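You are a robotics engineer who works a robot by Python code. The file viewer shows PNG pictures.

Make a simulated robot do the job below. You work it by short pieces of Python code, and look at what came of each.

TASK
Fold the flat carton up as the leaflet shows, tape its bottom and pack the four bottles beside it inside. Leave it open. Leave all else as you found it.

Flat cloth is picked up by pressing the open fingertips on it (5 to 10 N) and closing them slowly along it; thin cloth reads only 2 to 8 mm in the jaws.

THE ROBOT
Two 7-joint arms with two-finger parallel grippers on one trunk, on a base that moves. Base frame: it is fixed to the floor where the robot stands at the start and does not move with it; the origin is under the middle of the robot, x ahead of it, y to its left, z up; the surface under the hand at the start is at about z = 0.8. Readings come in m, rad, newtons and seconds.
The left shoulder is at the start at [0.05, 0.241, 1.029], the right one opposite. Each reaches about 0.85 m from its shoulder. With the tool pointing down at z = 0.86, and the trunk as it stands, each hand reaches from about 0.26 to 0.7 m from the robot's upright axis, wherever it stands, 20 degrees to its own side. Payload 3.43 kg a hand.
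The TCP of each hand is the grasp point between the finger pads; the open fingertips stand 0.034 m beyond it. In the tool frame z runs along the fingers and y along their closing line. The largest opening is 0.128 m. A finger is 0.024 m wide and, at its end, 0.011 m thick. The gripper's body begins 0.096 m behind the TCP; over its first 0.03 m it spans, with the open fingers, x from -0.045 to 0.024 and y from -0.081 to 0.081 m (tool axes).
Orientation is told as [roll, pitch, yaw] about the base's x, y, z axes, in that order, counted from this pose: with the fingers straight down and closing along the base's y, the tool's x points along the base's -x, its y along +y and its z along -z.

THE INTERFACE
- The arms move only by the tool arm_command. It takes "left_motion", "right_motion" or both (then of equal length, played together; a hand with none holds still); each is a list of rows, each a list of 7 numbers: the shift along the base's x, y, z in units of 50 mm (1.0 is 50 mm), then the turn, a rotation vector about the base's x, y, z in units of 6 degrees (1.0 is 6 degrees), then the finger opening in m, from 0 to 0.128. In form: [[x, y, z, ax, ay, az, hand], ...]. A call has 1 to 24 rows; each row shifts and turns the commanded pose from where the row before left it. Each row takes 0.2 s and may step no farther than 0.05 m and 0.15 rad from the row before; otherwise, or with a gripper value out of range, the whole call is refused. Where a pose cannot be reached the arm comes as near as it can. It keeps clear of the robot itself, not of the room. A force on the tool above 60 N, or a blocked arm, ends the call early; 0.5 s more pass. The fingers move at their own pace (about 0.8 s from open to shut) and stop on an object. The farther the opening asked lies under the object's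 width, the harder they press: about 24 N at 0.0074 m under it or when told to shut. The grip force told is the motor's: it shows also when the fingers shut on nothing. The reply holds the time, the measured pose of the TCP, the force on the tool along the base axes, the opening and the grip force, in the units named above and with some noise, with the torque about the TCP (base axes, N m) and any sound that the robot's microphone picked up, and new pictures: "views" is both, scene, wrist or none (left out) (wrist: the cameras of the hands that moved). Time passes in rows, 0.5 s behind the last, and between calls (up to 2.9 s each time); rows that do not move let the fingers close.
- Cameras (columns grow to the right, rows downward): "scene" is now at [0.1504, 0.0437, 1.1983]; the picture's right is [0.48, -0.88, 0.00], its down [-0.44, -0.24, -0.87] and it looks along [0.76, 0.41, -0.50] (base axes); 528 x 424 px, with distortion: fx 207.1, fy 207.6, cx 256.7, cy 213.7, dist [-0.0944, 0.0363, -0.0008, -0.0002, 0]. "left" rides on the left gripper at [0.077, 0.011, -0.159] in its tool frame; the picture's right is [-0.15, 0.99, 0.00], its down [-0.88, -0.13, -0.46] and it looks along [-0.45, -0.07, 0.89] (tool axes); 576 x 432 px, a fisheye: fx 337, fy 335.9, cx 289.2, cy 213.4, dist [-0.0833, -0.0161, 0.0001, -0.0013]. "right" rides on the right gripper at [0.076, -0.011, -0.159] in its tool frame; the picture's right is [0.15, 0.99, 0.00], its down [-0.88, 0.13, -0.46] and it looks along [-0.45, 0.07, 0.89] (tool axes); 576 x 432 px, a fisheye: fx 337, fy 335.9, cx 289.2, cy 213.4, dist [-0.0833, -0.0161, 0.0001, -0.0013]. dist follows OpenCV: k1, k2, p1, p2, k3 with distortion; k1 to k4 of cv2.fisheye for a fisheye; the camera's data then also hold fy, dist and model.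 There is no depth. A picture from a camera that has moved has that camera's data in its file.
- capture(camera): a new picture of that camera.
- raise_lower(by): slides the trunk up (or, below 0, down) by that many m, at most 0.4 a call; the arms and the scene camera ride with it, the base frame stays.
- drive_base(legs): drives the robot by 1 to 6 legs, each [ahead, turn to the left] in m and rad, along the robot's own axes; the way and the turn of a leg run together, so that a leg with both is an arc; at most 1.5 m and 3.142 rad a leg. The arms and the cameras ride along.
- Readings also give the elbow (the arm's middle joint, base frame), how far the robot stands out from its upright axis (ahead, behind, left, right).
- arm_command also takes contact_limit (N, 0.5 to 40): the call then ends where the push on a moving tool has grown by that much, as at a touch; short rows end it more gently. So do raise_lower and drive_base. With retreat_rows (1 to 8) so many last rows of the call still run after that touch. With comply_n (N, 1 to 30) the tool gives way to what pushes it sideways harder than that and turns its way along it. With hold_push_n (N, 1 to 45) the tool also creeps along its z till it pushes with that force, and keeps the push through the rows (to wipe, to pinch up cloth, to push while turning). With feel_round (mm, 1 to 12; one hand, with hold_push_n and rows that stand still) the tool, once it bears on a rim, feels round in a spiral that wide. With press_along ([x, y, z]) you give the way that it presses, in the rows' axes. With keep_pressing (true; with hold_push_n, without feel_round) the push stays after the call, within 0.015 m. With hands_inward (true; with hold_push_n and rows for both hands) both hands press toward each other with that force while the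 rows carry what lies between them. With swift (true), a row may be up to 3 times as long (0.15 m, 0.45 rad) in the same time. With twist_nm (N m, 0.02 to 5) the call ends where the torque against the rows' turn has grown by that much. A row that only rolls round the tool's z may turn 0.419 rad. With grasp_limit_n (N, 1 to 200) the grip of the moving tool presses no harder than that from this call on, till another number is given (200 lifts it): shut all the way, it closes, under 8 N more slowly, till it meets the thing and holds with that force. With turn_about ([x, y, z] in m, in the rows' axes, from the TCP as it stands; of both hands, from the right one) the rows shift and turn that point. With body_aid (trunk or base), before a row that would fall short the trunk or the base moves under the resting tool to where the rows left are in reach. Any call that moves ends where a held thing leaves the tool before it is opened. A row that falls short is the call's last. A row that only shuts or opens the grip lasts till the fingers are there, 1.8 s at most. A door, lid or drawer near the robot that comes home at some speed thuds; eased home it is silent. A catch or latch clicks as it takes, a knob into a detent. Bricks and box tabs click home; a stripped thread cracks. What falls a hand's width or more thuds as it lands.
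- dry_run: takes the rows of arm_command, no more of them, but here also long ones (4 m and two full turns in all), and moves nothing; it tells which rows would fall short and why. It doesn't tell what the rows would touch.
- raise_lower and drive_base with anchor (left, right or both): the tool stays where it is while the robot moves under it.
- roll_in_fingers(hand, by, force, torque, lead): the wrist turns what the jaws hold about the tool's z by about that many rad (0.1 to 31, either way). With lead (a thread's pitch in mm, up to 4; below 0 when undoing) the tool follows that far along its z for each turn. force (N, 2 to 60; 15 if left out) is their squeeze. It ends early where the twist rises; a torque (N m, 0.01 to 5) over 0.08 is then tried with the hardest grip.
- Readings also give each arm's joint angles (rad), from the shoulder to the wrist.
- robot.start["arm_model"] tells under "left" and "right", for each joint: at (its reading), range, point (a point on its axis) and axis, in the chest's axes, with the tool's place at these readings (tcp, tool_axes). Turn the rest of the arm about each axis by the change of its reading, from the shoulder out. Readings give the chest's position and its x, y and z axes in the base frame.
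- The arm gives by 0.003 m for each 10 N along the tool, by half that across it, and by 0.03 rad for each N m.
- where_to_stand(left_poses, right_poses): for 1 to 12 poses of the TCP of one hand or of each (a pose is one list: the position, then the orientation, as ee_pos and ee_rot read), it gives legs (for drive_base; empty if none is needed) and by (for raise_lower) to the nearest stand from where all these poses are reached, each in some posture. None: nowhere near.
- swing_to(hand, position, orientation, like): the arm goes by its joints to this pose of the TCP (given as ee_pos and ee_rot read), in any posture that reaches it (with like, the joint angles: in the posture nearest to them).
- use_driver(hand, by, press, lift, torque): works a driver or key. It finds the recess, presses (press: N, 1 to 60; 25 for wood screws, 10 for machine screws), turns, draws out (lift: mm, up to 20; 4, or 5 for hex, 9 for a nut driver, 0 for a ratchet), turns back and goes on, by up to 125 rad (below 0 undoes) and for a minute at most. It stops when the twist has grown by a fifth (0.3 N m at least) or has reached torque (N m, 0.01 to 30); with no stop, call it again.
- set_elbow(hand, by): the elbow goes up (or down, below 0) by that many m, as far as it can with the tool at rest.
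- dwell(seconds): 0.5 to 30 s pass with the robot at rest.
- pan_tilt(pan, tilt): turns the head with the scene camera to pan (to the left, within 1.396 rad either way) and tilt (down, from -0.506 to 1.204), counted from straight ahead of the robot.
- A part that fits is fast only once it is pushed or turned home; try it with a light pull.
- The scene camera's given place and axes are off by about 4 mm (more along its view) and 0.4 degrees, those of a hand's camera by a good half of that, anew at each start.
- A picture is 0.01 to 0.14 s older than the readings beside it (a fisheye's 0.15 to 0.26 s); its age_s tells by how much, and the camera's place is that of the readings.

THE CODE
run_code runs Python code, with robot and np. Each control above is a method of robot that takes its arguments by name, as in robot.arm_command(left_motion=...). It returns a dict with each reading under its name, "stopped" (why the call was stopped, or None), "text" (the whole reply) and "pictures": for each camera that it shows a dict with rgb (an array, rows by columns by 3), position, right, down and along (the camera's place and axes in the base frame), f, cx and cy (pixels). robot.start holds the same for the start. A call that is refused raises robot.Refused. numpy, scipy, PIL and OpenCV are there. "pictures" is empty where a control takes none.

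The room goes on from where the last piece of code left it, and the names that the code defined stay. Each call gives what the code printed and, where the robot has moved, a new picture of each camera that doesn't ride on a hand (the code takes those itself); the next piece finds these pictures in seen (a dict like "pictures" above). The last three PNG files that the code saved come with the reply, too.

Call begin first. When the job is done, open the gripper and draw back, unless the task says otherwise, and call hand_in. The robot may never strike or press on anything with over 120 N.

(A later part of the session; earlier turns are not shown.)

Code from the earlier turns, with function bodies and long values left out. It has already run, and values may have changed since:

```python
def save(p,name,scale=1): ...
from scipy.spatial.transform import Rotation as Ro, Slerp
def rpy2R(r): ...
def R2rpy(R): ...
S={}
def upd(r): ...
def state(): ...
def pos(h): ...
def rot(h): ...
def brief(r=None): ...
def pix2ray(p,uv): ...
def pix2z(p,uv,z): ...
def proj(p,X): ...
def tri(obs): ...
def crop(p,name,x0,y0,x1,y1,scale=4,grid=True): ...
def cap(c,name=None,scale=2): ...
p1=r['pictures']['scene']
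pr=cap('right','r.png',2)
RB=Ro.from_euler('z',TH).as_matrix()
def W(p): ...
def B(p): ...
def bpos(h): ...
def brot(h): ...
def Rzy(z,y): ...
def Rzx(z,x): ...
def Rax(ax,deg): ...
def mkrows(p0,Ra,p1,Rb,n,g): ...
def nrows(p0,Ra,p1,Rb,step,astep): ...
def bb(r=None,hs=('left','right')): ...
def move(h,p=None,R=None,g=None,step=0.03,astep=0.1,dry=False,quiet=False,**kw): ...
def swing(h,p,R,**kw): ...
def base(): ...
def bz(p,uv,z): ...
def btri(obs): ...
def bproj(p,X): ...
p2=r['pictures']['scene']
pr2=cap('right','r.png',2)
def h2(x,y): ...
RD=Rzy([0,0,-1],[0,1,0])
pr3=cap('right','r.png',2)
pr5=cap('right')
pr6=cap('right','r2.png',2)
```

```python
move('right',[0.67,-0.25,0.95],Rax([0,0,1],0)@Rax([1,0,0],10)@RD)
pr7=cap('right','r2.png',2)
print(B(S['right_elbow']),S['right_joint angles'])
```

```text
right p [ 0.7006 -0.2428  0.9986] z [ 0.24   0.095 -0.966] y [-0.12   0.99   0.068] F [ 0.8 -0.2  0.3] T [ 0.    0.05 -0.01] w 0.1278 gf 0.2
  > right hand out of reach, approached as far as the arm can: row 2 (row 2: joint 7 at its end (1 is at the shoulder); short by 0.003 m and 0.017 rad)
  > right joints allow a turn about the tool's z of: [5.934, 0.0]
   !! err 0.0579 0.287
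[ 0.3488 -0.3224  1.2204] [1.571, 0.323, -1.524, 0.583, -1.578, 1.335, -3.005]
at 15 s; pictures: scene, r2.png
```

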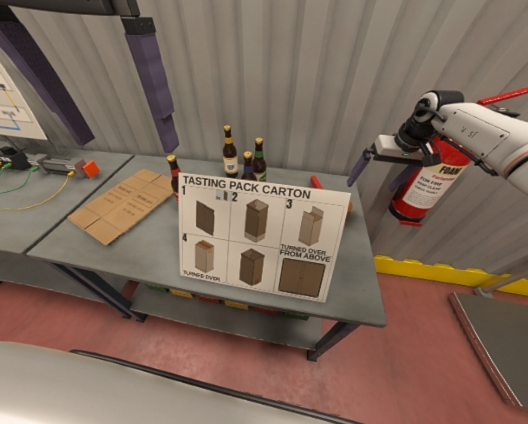

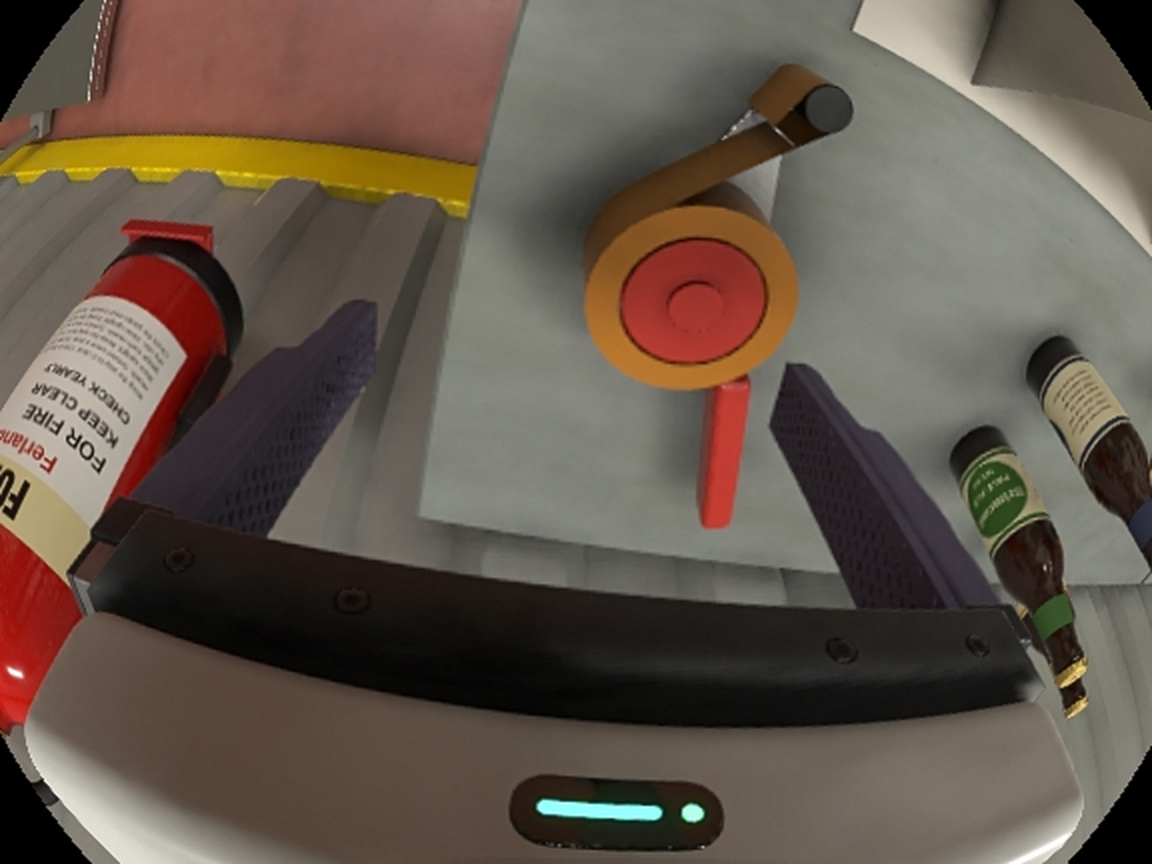

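```python
AM=robot.start['arm_model']
def fk(h,q,chest=None):
    m=AM[h]; R=np.eye(3); t=np.zeros(3); P=[];A=[]
    for i in range(7):
        a=np.array(m['axis'][i]);a/=np.linalg.norm(a);p=np.array(m['point'][i])
        P.append(R@p+t);A.append(R@a)
        Ri=Ro.from_rotvec(a*(q[i]-m['at'][i])).as_matrix()
        t=t+R@(p-Ri@p); R=R@Ri
    return R@np.array(m['tcp'])+t, R@np.array(m['tool_axes']).T, np.array(P),np.array(A)
def chest():
    return B(S['chest position']), RB.T@np.array(S['chest axes']).T
def fkb(h,q,ch=None):
    c,Rc=ch or chest(); p,R,P,A=fk(h,q)
    return Rc@p+c,Rc@R,P@Rc.T+c
for h in('left','right'):
    p,R,P=fkb(h,S[h+'_joint angles']); print(p-bpos(h),Ro.from_matrix(R@brot(h).T).magnitude())
def ik(h,p,R,q0,ch=None,it=100):
    c,Rc=ch or chest(); p=Rc.T@(np.array(p)-c);R=Rc.T@R
    rg=np.array(AM[h]['range']); q=np.clip(np.array(q0,float),rg[:,0],rg[:,1])
    for k in range(it):
        pc,Rq,P,A=fk(h,q)
        e=np.r_[p-pc,0.3*Ro.from_matrix(R@Rq.T).as_rotvec()]
        if np.linalg.norm(e)<3e-4: break
        J=np.r_[np.cross(A,pc-P).T,0.3*A.T]
        w=np.ones(7)
        for _ in range(3):
            Jw=J*w
            dq=w*(Jw.T@np.linalg.solve(Jw@Jw.T+1e-4*np.eye(6),e))
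            bad=((q>=rg[:,1]-1e-6)&(dq>0))|((q<=rg[:,0]+1e-6)&(dq<0))
            if not bad.any():break
            w[bad]=0
        m=np.abs(dq).max()
        if m>0.3:dq*=0.3/m
        q=np.clip(q+dq,rg[:,0],rg[:,1])
    return q,np.linalg.norm(e)
def margin(h,q):
    rg=np.array(AM[h]['range']); return np.minimum(q-rg[:,0],rg[:,1]-q)
def iks(h,p,R,ch=None,n=30,seed=0):
    rs=np.random.RandomState(seed); rg=np.array(AM[h]['range']); out=[]
    for i in range(n):
        q,e=ik(h,p,R,rs.uniform(rg[:,0],rg[:,1])*0.8+0.2*rg.mean(1),ch,60)
        if e<1e-3: out.append((margin(h,q).min(),q))
    out.sort(key=lambda a:-a[0]); return out
print(btri([(pr3,h2(578,113)),(pr6,h2(862,48)),(pr7,h2(828,108))]),'roller top')
print(btri([(pr3,h2(527,247)),(pr6,h2(721,217)),(pr7,h2(696,307)),(pr5,h2(660,136)),(pr2,h2(430,499))]),'hub top')
print(btri([(pr3,h2(599,421)),(pr6,h2(723,440)),(pr7,h2(716,527)),(pr5,h2(718,319))]),'handle end')
print(btri([(pr3,h2(405,440)),(pr6,h2(434,405)),(pr7,h2(420,517)),(pr5,h2(490,328))]),'table BR')
crop(pr7,'a.png',340,20,440,100,10)
move('right',[0.68,-0.27,0.99],Rax([0,0,1],-60)@Rax([0,1,0],0)@RD)
pr8=cap('right','r2.png',2)
print(B(S['right_elbow']),S['right_joint angles'])
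```

```text
[-0.0007  0.0019 -0.0007] 0.0018587919548228456
[ 0.0004 -0.0006 -0.0003] 0.002939791609405442
(array([ 0.6186, -0.1468,  0.8553]), [0.0001, 0.0019, 0.0019]) roller top
(array([ 0.7348, -0.1716,  0.8602]), [0.0008, 0.0007, 0.0021, 0.0029, 0.0035]) hub top
(array([ 0.9063, -0.0845,  0.8449]), [0.0009, 0.002, 0.0023, 0.0029]) handle end
(array([ 1.0011, -0.2842,  0.7964]), [0.0014, 0.0029, 0.0016, 0.0039]) table BR
right p [ 0.6867 -0.2605  0.9943] z [ 0.117  0.004 -0.993] y [0.536 0.842 0.067] F [-0.3 -0.6 -0.2] T [0.   0.   0.02] w 0.1278 gf 0.0
  > right hand out of reach, approached as far as the arm can: row 8 (row 8: the arm is stretched; short by 0.002 m and 0.105 rad)
  > right joints allow a turn about the tool's z of: [5.585, -0.524]
   !! err 0.0124 0.491
[ 0.3605 -0.2623  1.2243] [1.587, 0.126, -1.559, 0.202, -1.587, 1.471, -2.498]
at 16 s; pictures: scene, a.png, r2.png
```

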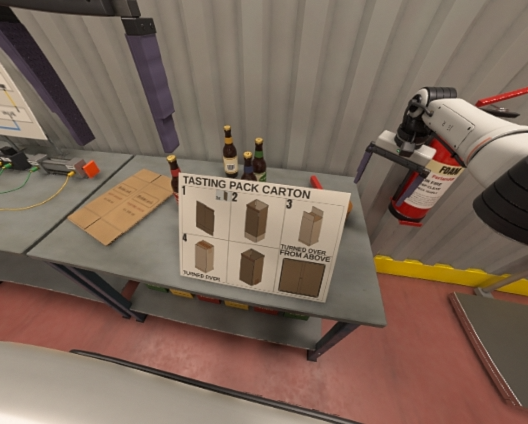

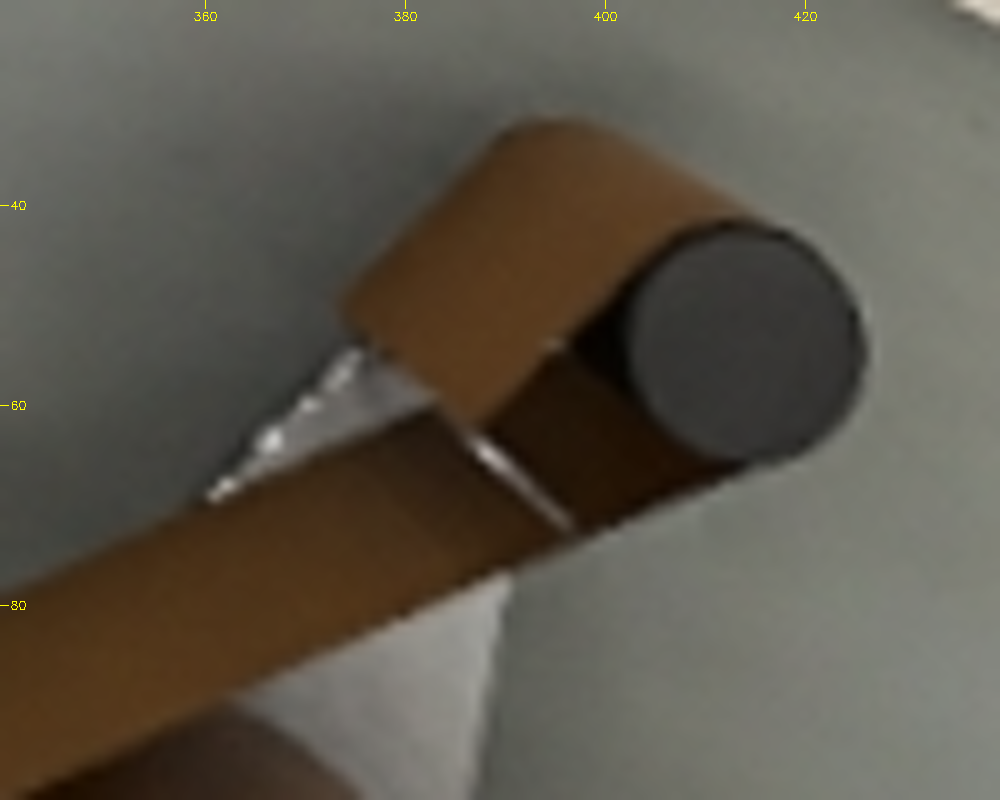

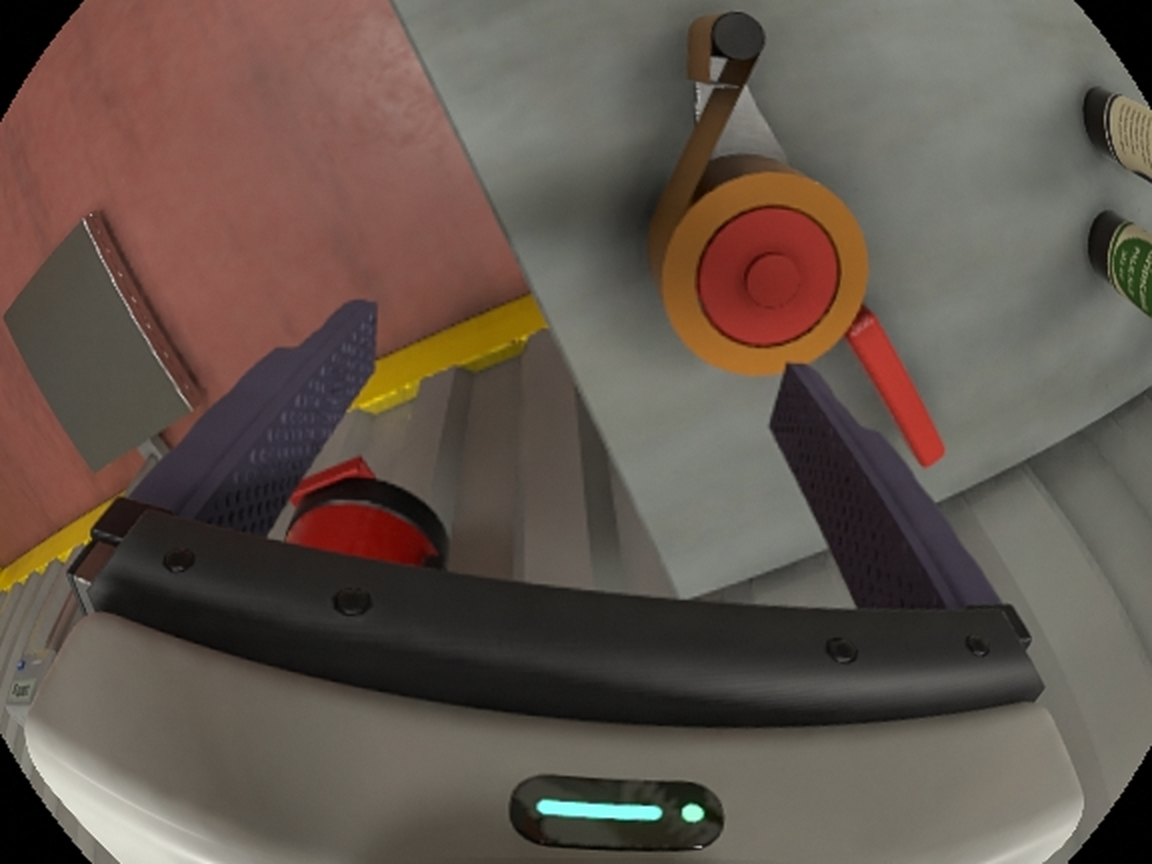

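```python
move('right',[0.6,-0.28,1.2],Rax([0,0,1],-30)@RD)
move('right',[0.42,-0.2,1.24],RD)
r=upd(robot.drive_base(legs=[[-0.25,0]])); print(base())
Rl=Rzy([0.8,0,-0.6],[0,1,0])
for v in(-0.05,):
    print(iks('right',[0.33,v,1.03],Rl)[:3])
    print(iks('right',[0.33,v,1.03],Rl@Rax([0,0,1],180))[:3])
    print(iks('left',[0.33,0.2,1.03],Rl@Rax([0,0,1],180))[:3])
print(S['right_joint angles'],S['left_joint angles'])
```

```text
right p [ 0.6026 -0.2808  1.2003] z [ 0.     0.004 -1.   ] y [0.5   0.866 0.004] F [ 0.3 -0.4 -0.1] T [-0.04 -0.   -0.02] w 0.1278 gf 0.0
  > right joints allow a turn about the tool's z of: [5.411, -0.524]
right p [ 0.4179 -0.196   1.2379] z [ 0.003 -0.006 -1.   ] y [-0.003  1.    -0.006] F [ 0.6  0.  -1.2] T [ 0.   -0.01 -0.03] w 0.1278 gf 0.1
  > right joints allow a turn about the tool's z of: [5.585, -0.873]
   !! err 0.005 0.007
[-0.245   0.0068 -0.0107]
[(np.float64(0.44214421648890934), array([ 1.2057,  0.3771, -1.3144,  1.8668,  0.3654, -1.565 ,  1.3112])), (np.float64(0.3541903995781246), array([ 0.7593,  0.1305, -0.8058,  1.867 , -0.0277, -1.6529,  0.8066])), (np.float64(0.19862944350679168), array([ 1.3781,  0.4031, -1.5053,  1.8668, -2.6637,  1.4964, -1.6782]))]
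[(np.float64(0.39701805387726896), array([ 1.0623,  0.3302, -1.1544,  1.867 ,  0.2586, -1.6101, -1.97  ])), (np.float64(0.39439063390562623), array([ 1.9746,  0.2432, -2.1712,  1.8669, -2.3501,  1.1299,  1.9645])), (np.float64(0.39299191926266697), array([ 1.0474,  0.3238, -1.1376,  1.867 ,  0.2466, -1.6141, -1.9855]))]
[(np.float64(0.4427226093524279), array([ 0.6219,  0.5253, -0.5488,  2.0705,  0.25  , -1.5262, -2.4461])), (np.float64(0.44266356710078814), array([ 0.9542,  0.7978, -0.9955,  2.0706,  0.4295, -1.3956, -2.0785])), (np.float64(0.4426259953877758), array([ 1.194 ,  0.8721, -1.2852,  2.0706,  0.496 , -1.3141, -1.9116]))]
[2.262, 0.677, -1.691, 1.607, -1.014, 1.864, -2.169] [2.297, 0.853, -1.567, 1.731, 2.175, -2.012, 1.021]
at 22 s; pictures: scene
```

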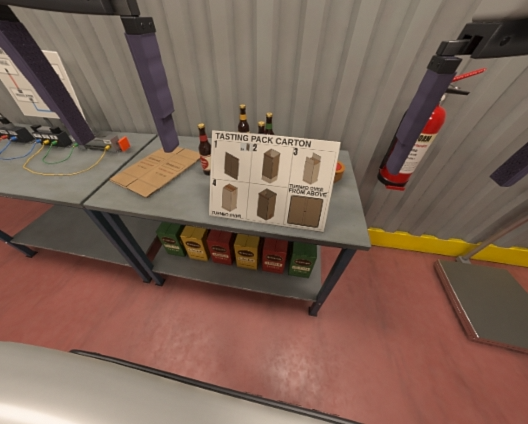

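```python
move('right',None,RD@Rax([0,0,1],90),astep=0.14,quiet=True)
move('right',None,RD@Rax([0,0,1],179),astep=0.14)
Rl=Rzy([0.93,0,-0.37],[0,-1,0])
move('right',[0.36,-0.03,1.02],Rl)
la=cap('right','r.png',2)
move('right',[0.36,0.1,1.02],Rl)
lb=cap('right','r2.png',2)
move('right',[0.31,0.2,0.93],Rl)
lc=cap('right','r3.png',2)
```

```text
right p [ 0.169  -0.1956  1.2367] z [-0.001 -0.    -1.   ] y [ 0.017 -1.     0.   ] F [-0.1 -0.4  0.3] T [-0.04  0.03 -0.02] w 0.1278 gf 0.0
  > right joints allow a turn about the tool's z of: [2.443, -4.014]
right p [ 0.3595 -0.0325  1.021 ] z [ 0.929  0.001 -0.369] y [ 0.002 -1.     0.004] F [ 0.7 -0.6 -0.5] T [ 0.02 -0.   -0.01] w 0.1278 gf 0.0
  > right joints allow a turn about the tool's z of: [1.047, -5.411]
right p [0.3595 0.1    1.0173] z [ 0.928 -0.004 -0.372] y [-0.005 -1.    -0.002] F [-0.4  0.4 -0.3] T [ 0.03 -0.02  0.  ] w 0.1278 gf 0.1
  > right joints allow a turn about the tool's z of: [1.222, -0.349]
right p [0.3351 0.1509 0.9771] z [ 0.929 -0.002 -0.371] y [-0.003 -1.    -0.003] F [0.4 0.  0.2] T [0.03 0.01 0.02] w 0.1278 gf 0.1
  > right hand out of reach, approached as far as the arm can: row 3 (row 3: the arm would meet the robot's body; short by 0.018 m and 0.0 rad)
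  > right joints allow a turn about the tool's z of: [1.047, 0.0]
   !! err 0.0725 0.004
at 34 s; pictures: scene, r.png, r2.png, r3.png
```

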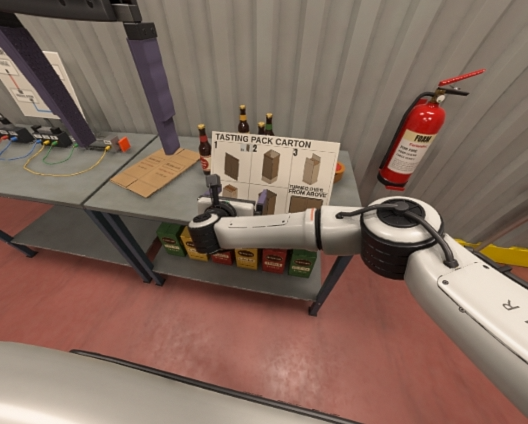

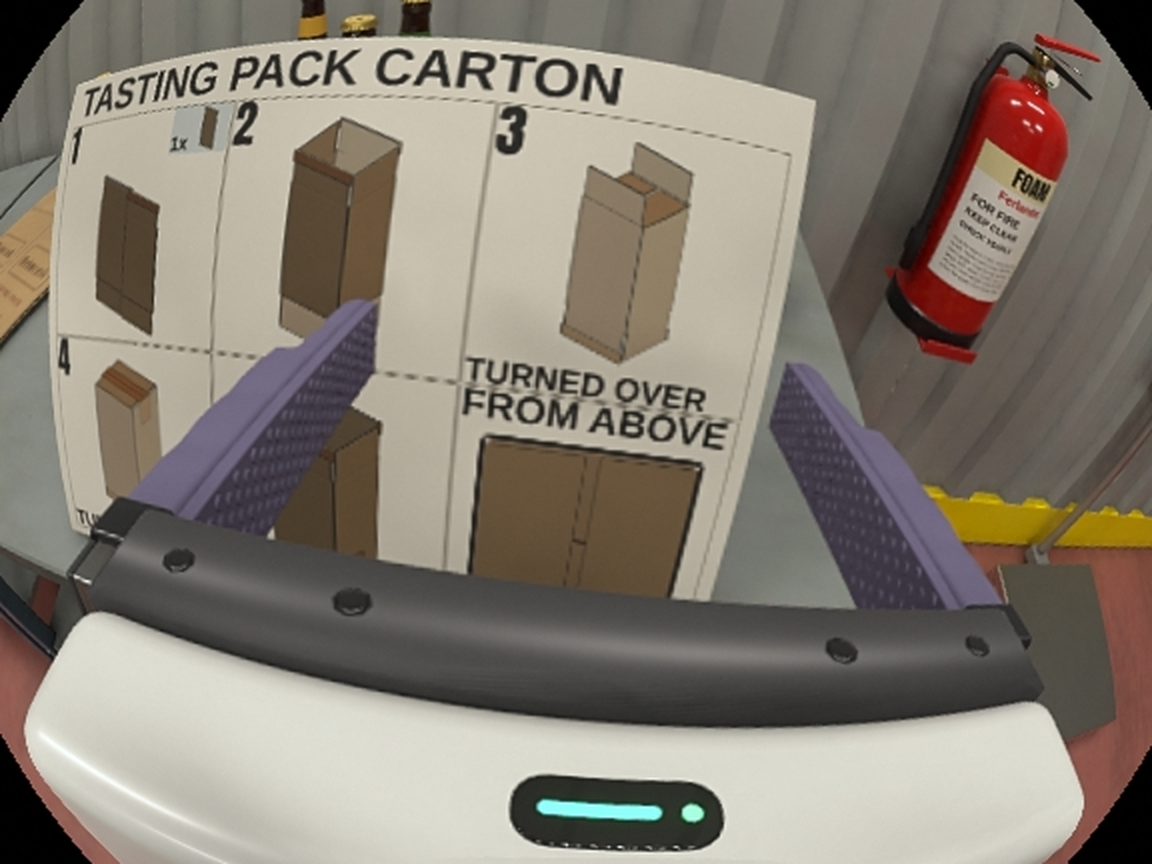

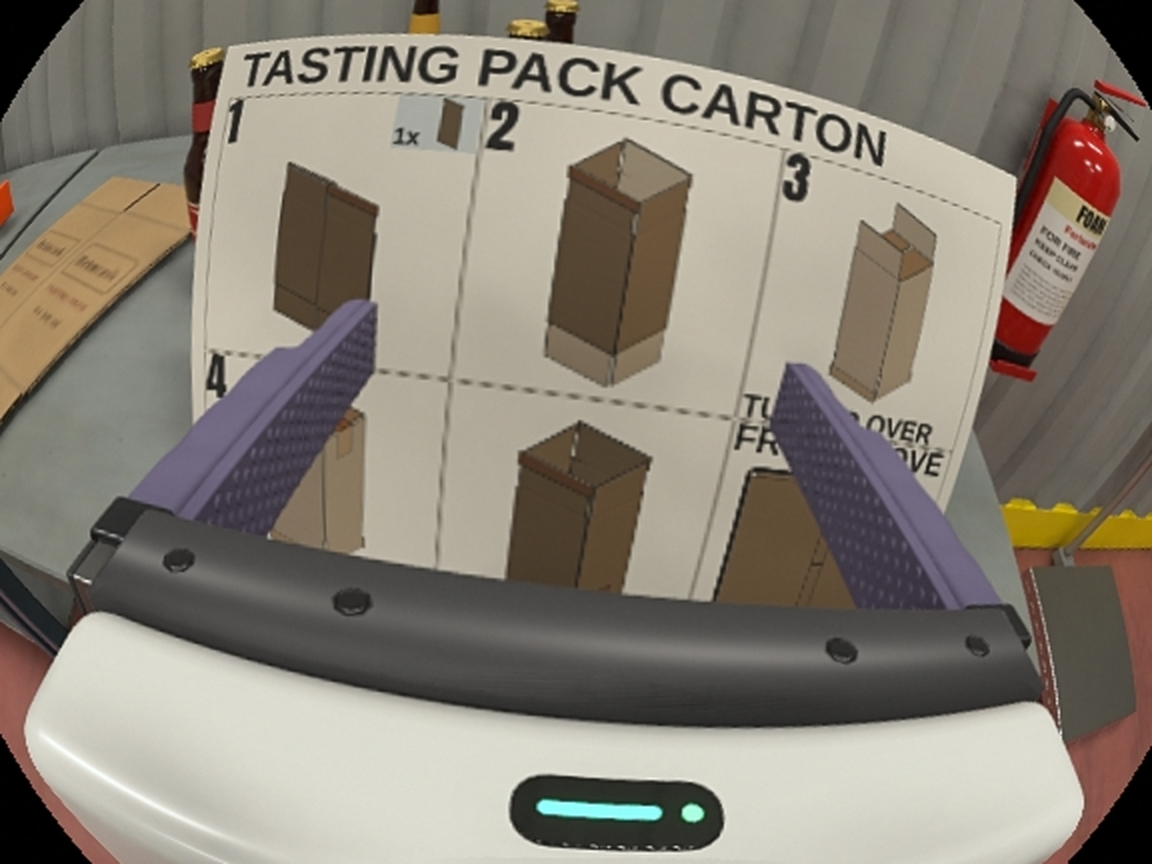

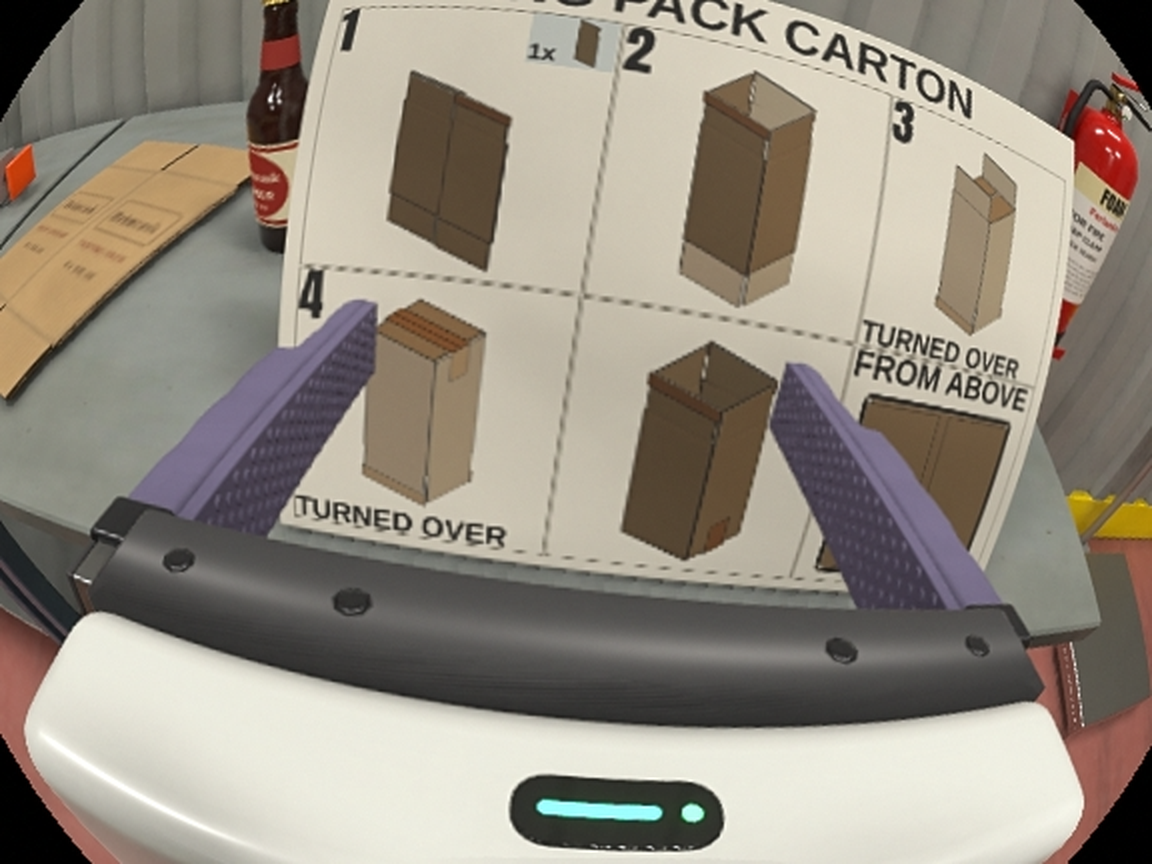

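```python
crop(lc,'a.png',170,10,430,290,4)
crop(la,'b.png',230,50,380,300,4)
crop(lb,'c.png',130,50,370,205,4)
```

```text
at 34 s; pictures: a.png, b.png, c.png
```

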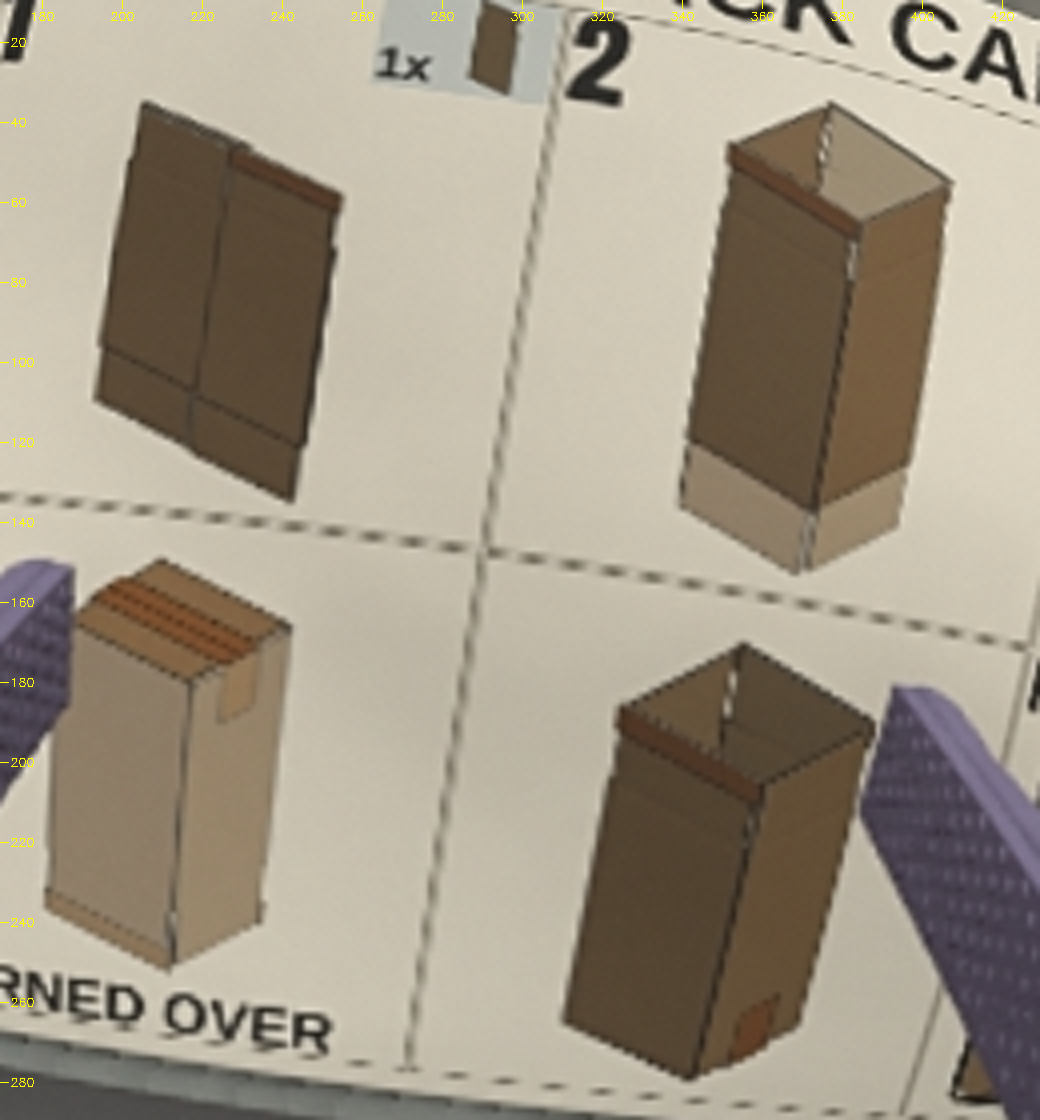

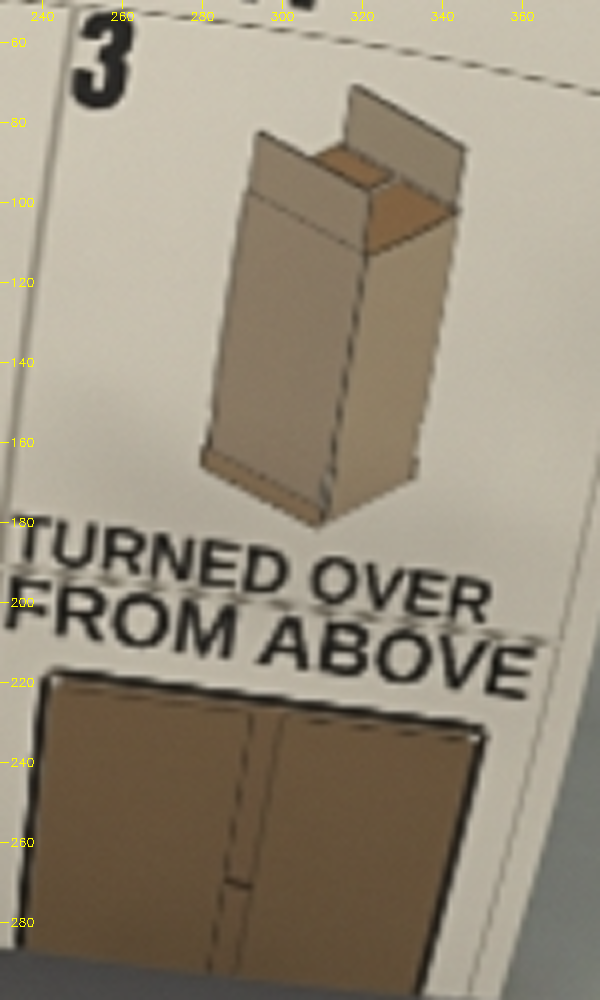

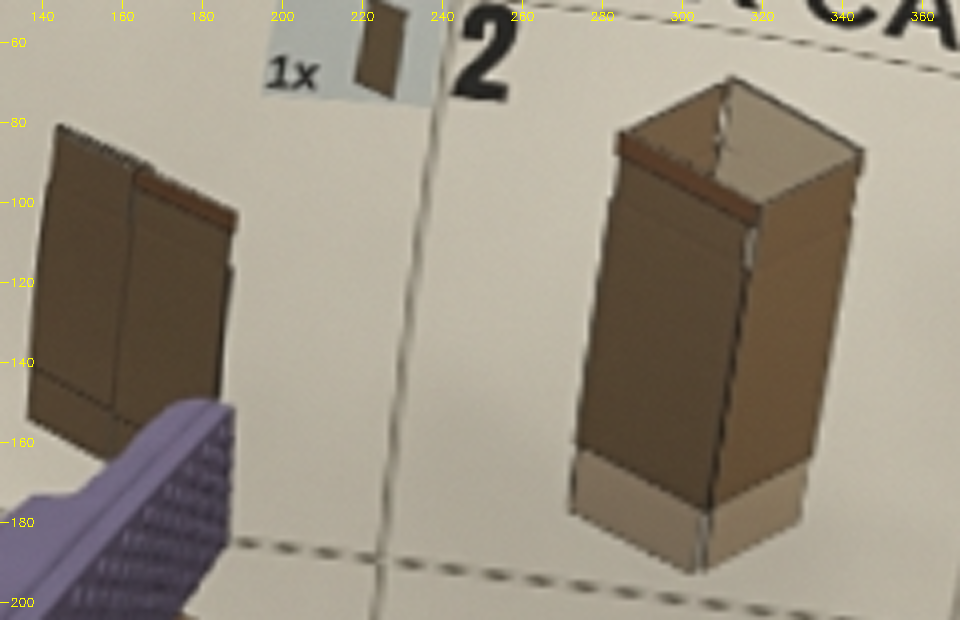

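```python
move('right',[0.3,-0.05,1.1],Rl)
RU=Rzy([0,0,-1],[0,-1,0])   # pointing down, camera on the far side
move('right',[0.17,-0.2,1.22],Rax([0,1,0],-20)@RU)
def goto(u,v,th=0.0,back=False):
    b=base(); d=np.array([u,v])-b[:2]; L=np.linalg.norm(d)
    a=np.arctan2(d[1],d[0])
    if back: a=a+np.pi; L=-L
    wrap=lambda x:(x+np.pi)%(2*np.pi)-np.pi
    legs=[[0,float(wrap(a-b[2]))],[float(L),0],[0,float(wrap(th-a))]]
    legs=[l for l in legs if abs(l[0])>1e-3 or abs(l[1])>2e-3]
    r=upd(robot.drive_base(legs=legs)); print('base',base(),r['stopped']); return r
r=goto(-0.2,0.55)
r=upd(robot.drive_base(legs=[[0.2,0]])); bb(r); print(base())
r=upd(robot.pan_tilt(pan=0.0,tilt=0.85)); p3=r['pictures']['scene']; save(p3,'s.png',2)
pr=cap('right','r.png',2);pl=cap('left','l.png',2)
```

```text
right p [ 0.3036 -0.0511  1.1017] z [ 0.93   0.004 -0.367] y [ 0.005 -1.     0.002] F [-0.4  1.1  0. ] T [ 0.03 -0.02  0.02] w 0.1278 gf 0.0
  > right joints allow a turn about the tool's z of: [1.396, -5.585]
   !! err 0.0041 0.006
right p [ 0.1679 -0.2     1.2159] z [ 0.343 -0.003 -0.939] y [ 0.001 -1.     0.004] F [ 0.6 -0.2  0.1] T [ 0.01 -0.01 -0.03] w 0.1278 gf 0.0
  > right joints allow a turn about the tool's z of: [1.92, -4.189]
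   !! err 0.0046 0.004
base [-0.2208  0.5635  0.0273] None
left p [0.3469 0.822  1.2648] z [-0.005  0.001 -1.   ] y [-0.033  0.999  0.001] F [-0.1 -0.5 -0.7] T [-0.01  0.06 -0.01] w 0.128 gf 0.0
right p [0.413  0.3827 1.2161] z [ 0.336  0.005 -0.942] y [ 0.029 -1.     0.005] F [1.1 0.6 0.1] T [-0.01  0.05  0.05] w 0.1278 gf 0.0
[-0.0144  0.5726  0.0313]
at 52 s; pictures: scene, s.png, r.png, l.png
```

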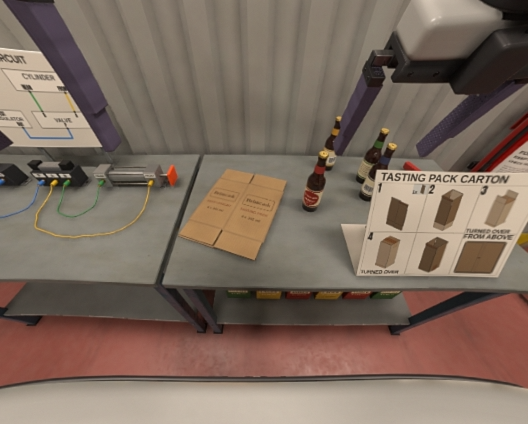

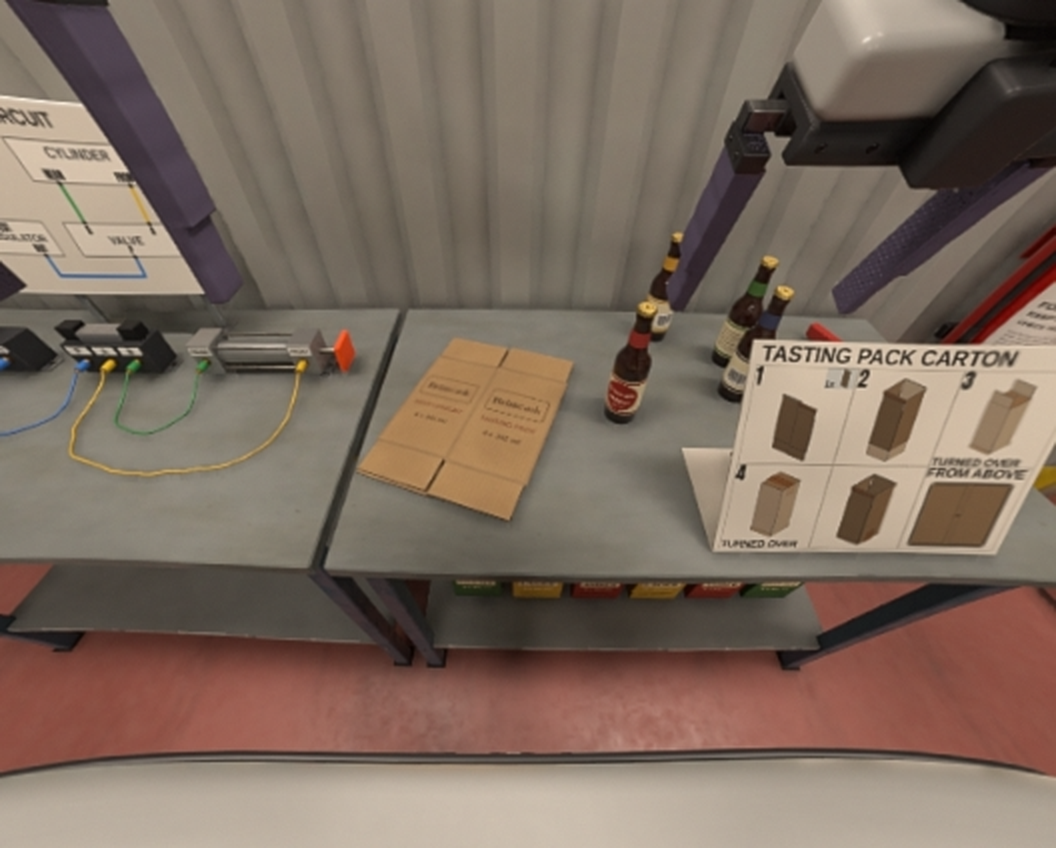

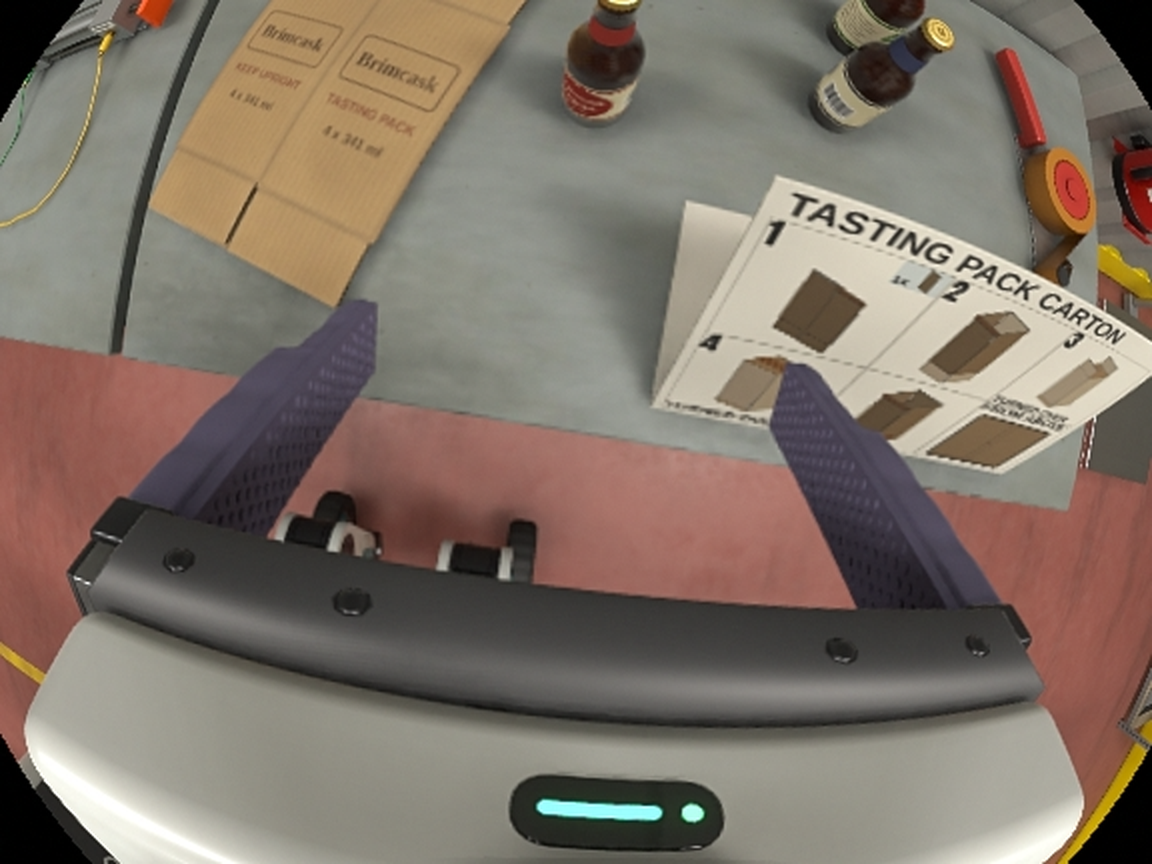

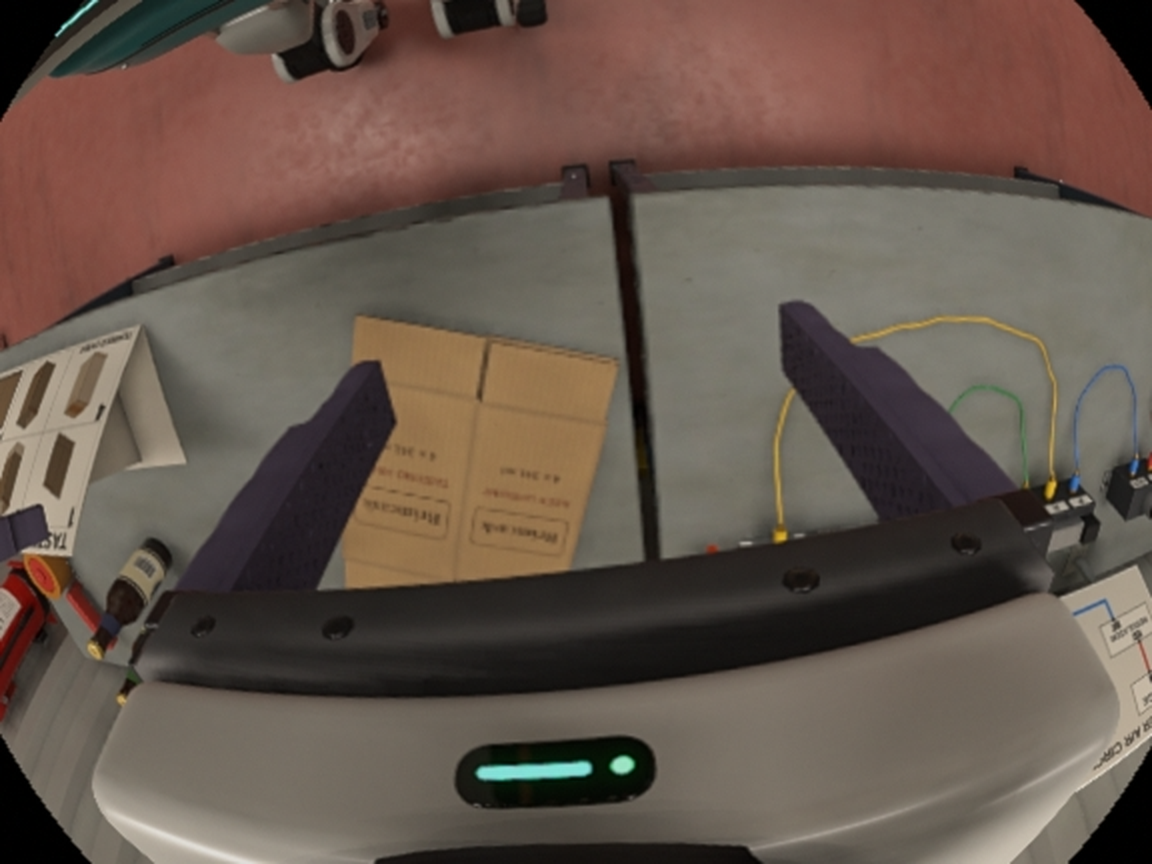

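```python
print('red',btri([(p3,h2(646,309)),(p1,h2(554,374)),(p2,h2(342,316)),(pr2,h2(1018,584))]))
print('blue',btri([(p3,h2(785,293)),(pr,h2(937,35)),(pr3,h2(975,401)),(pr5,h2(1116,374))]))
print('green',btri([(p3,h2(769,262)),(p2,h2(518,280)),(pr5,h2(1033,459))]))
print('yellow',btri([(p3,h2(678,237)),(p2,h2(455,256)),(pr5,h2(1071,525))]))
r=upd(robot.raise_lower(by=-0.1))
move('left',[0.6,0.68,1.02],Rax([0,1,0],-8)@RD)
pl1=cap('left','l.png',2)
move('left',[0.47,0.68,0.89],Rax([0,1,0],-45)@RD)
pl2=cap('left','l2.png',2)
print(S['left_joint angles'])
```

```text
red (array([0.661 , 0.3946, 1.0251]), [0.0019, 0.0026, 0.0004, 0.0046])
blue (array([0.7195, 0.156 , 1.0246]), [0.0049, 0.0045, 0.0002, 0.001])
green (array([0.8273, 0.142 , 1.0252]), [0.0015, 0.0016, 0.0031])
yellow (array([0.9122, 0.2847, 1.0249]), [0.0028, 0.0012, 0.0018])
left p [0.5975 0.6826 1.018 ] z [ 0.131 -0.    -0.991] y [-0.004  1.    -0.001] F [0.5 0.4 0. ] T [ 0.03 -0.04  0.  ] w 0.128 gf 0.0
  > left joints allow a turn about the tool's z of: [3.665, -2.443]
   !! err 0.0041 0.01
left p [0.4711 0.6764 0.8917] z [ 0.714  0.001 -0.7  ] y [-0.     1.     0.001] F [0.3 0.1 0.4] T [-0.01  0.04  0.  ] w 0.128 gf 0.0
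  > left joints allow a turn about the tool's z of: [5.411, -2.618]
   !! err 0.0041 0.01
[1.881, 0.469, -2.107, 2.204, 0.737, -1.283, 1.957]
at 58 s; pictures: scene, l.png, l2.png
```

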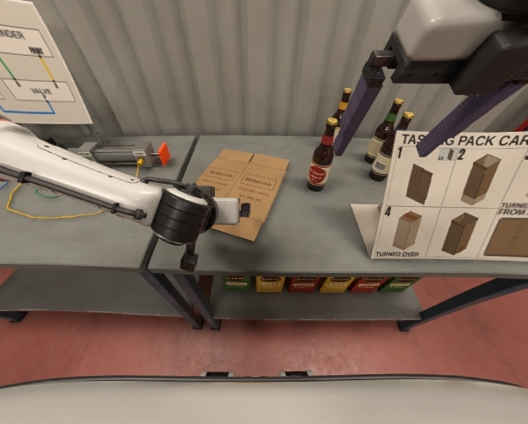

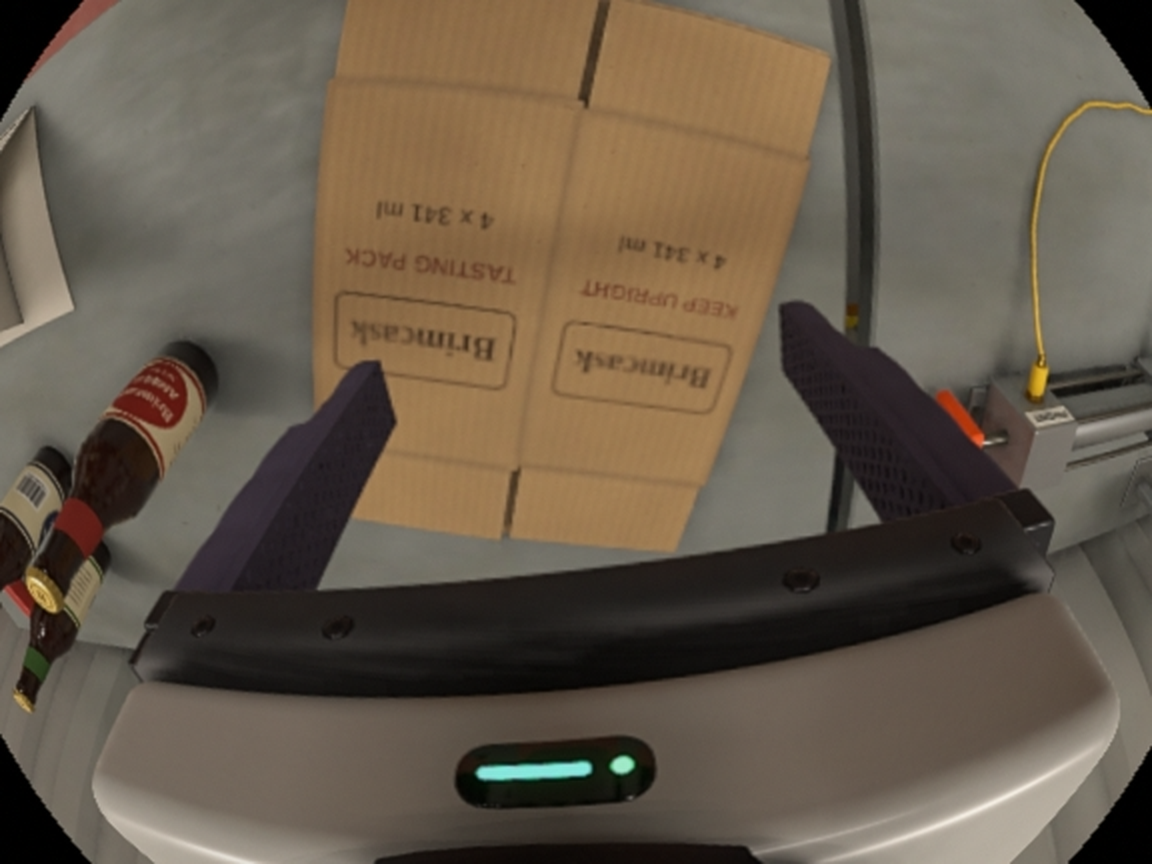

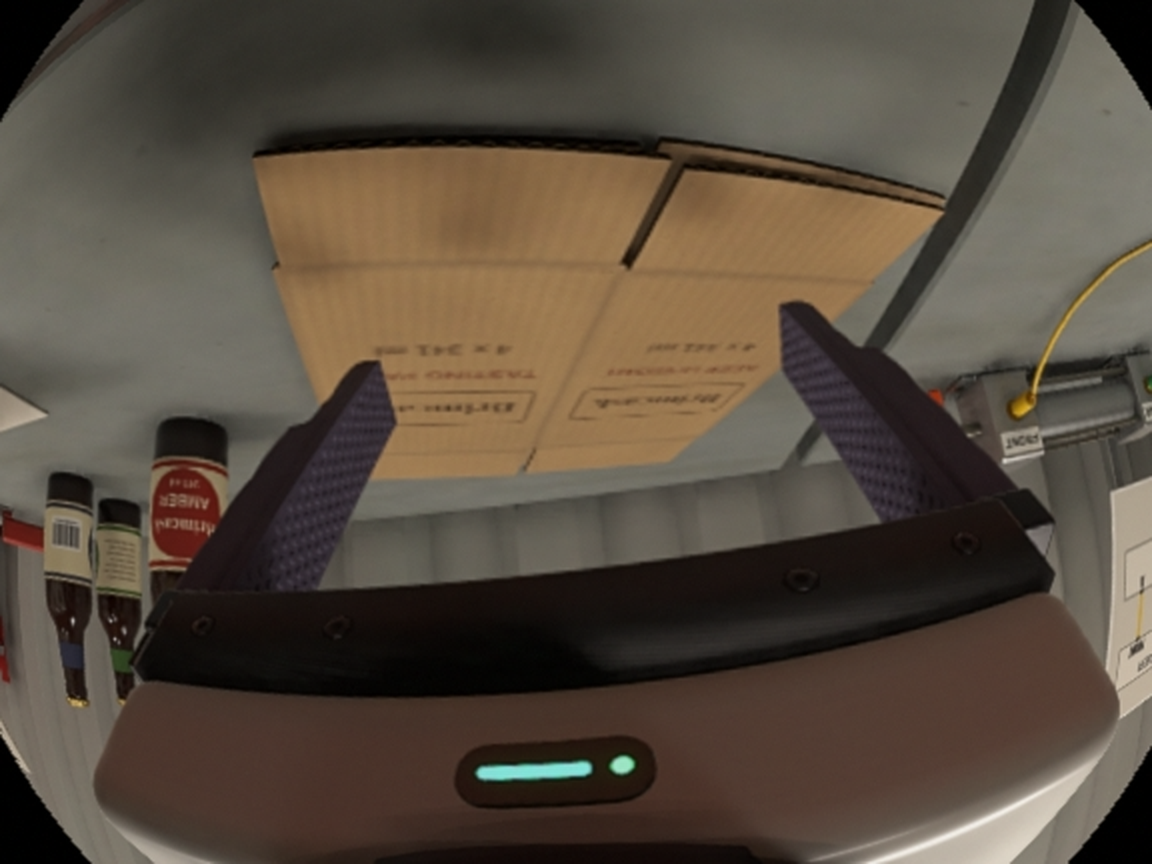

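```python
C={}
C['botL']=btri([(pl,h2(617,361)),(pl1,h2(830,57)),(pl2,h2(943,210)),(pr,h2(149,208))])
C['botR']=btri([(pl,h2(357,317)),(pl2,h2(254,157)),(pr,h2(335,307)),(p3,h2(509,518))])
C['crL']=btri([(pl1,h2(809,160)),(pl2,h2(872,283))])
C['crR']=btri([(pl1,h2(329,79)),(pl2,h2(273,268))])
C['slot']=btri([(pl1,h2(585,104)),(pl2,h2(627,266)),(pl,h2(481,401)),(pr,h2(256,186))])
C['topL']=btri([(pl1,h2(675,551)),(pl2,h2(676,460)),(p3,h2(454,338))])
C['slot2']=btri([(pl1,h2(516,470)),(pl2,h2(533,451)),(p3,h2(502,366))])
for k,v in C.items(): print(k,v)
for k,uv in dict(botL=(830,57),crL=(809,160),crR=(329,79),slot=(585,104),slot2=(516,470),tcL=(706,486),topL=(675,551),topM=(507,539)).items(): print(k,bz(pl1,h2(*uv),0.807))
crop(pl2,'a.png',110,50,310,150,5)
crop(pl2,'b.png',290,50,490,150,5)
```

```text
botL (array([0.5167, 0.8407, 0.802 ]), [0.0035, 0.0053, 0.0017, 0.0034])
botR (array([0.4309, 0.5886, 0.8099]), [0.0011, 0.0034, 0.0026, 0.0064])
crL (array([0.5868, 0.8227, 0.8017]), [0.0008, 0.0008])
crR (array([0.4967, 0.5604, 0.8028]), [0.0009, 0.0009])
slot (array([0.5402, 0.6988, 0.806 ]), [0.0036, 0.0009, 0.0012, 0.0029])
topL (array([0.8744, 0.7258, 0.8084]), [0.0036, 0.0031, 0.0019])
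slot2 (array([0.7774, 0.6177, 0.8111]), [0.0031, 0.0008, 0.0038])
botL [[0.5218 0.8382 0.807 ]]
crL [[0.5858 0.82   0.807 ]]
crR [[0.4971 0.5628 0.807 ]]
slot [[0.5435 0.6978 0.807 ]]
slot2 [[0.777  0.6186 0.807 ]]
tcL [[0.8122 0.7475 0.807 ]]
topL [[0.874  0.7224 0.807 ]]
topM [[0.8406 0.5989 0.807 ]]
at 58 s; pictures: a.png, b.png
```

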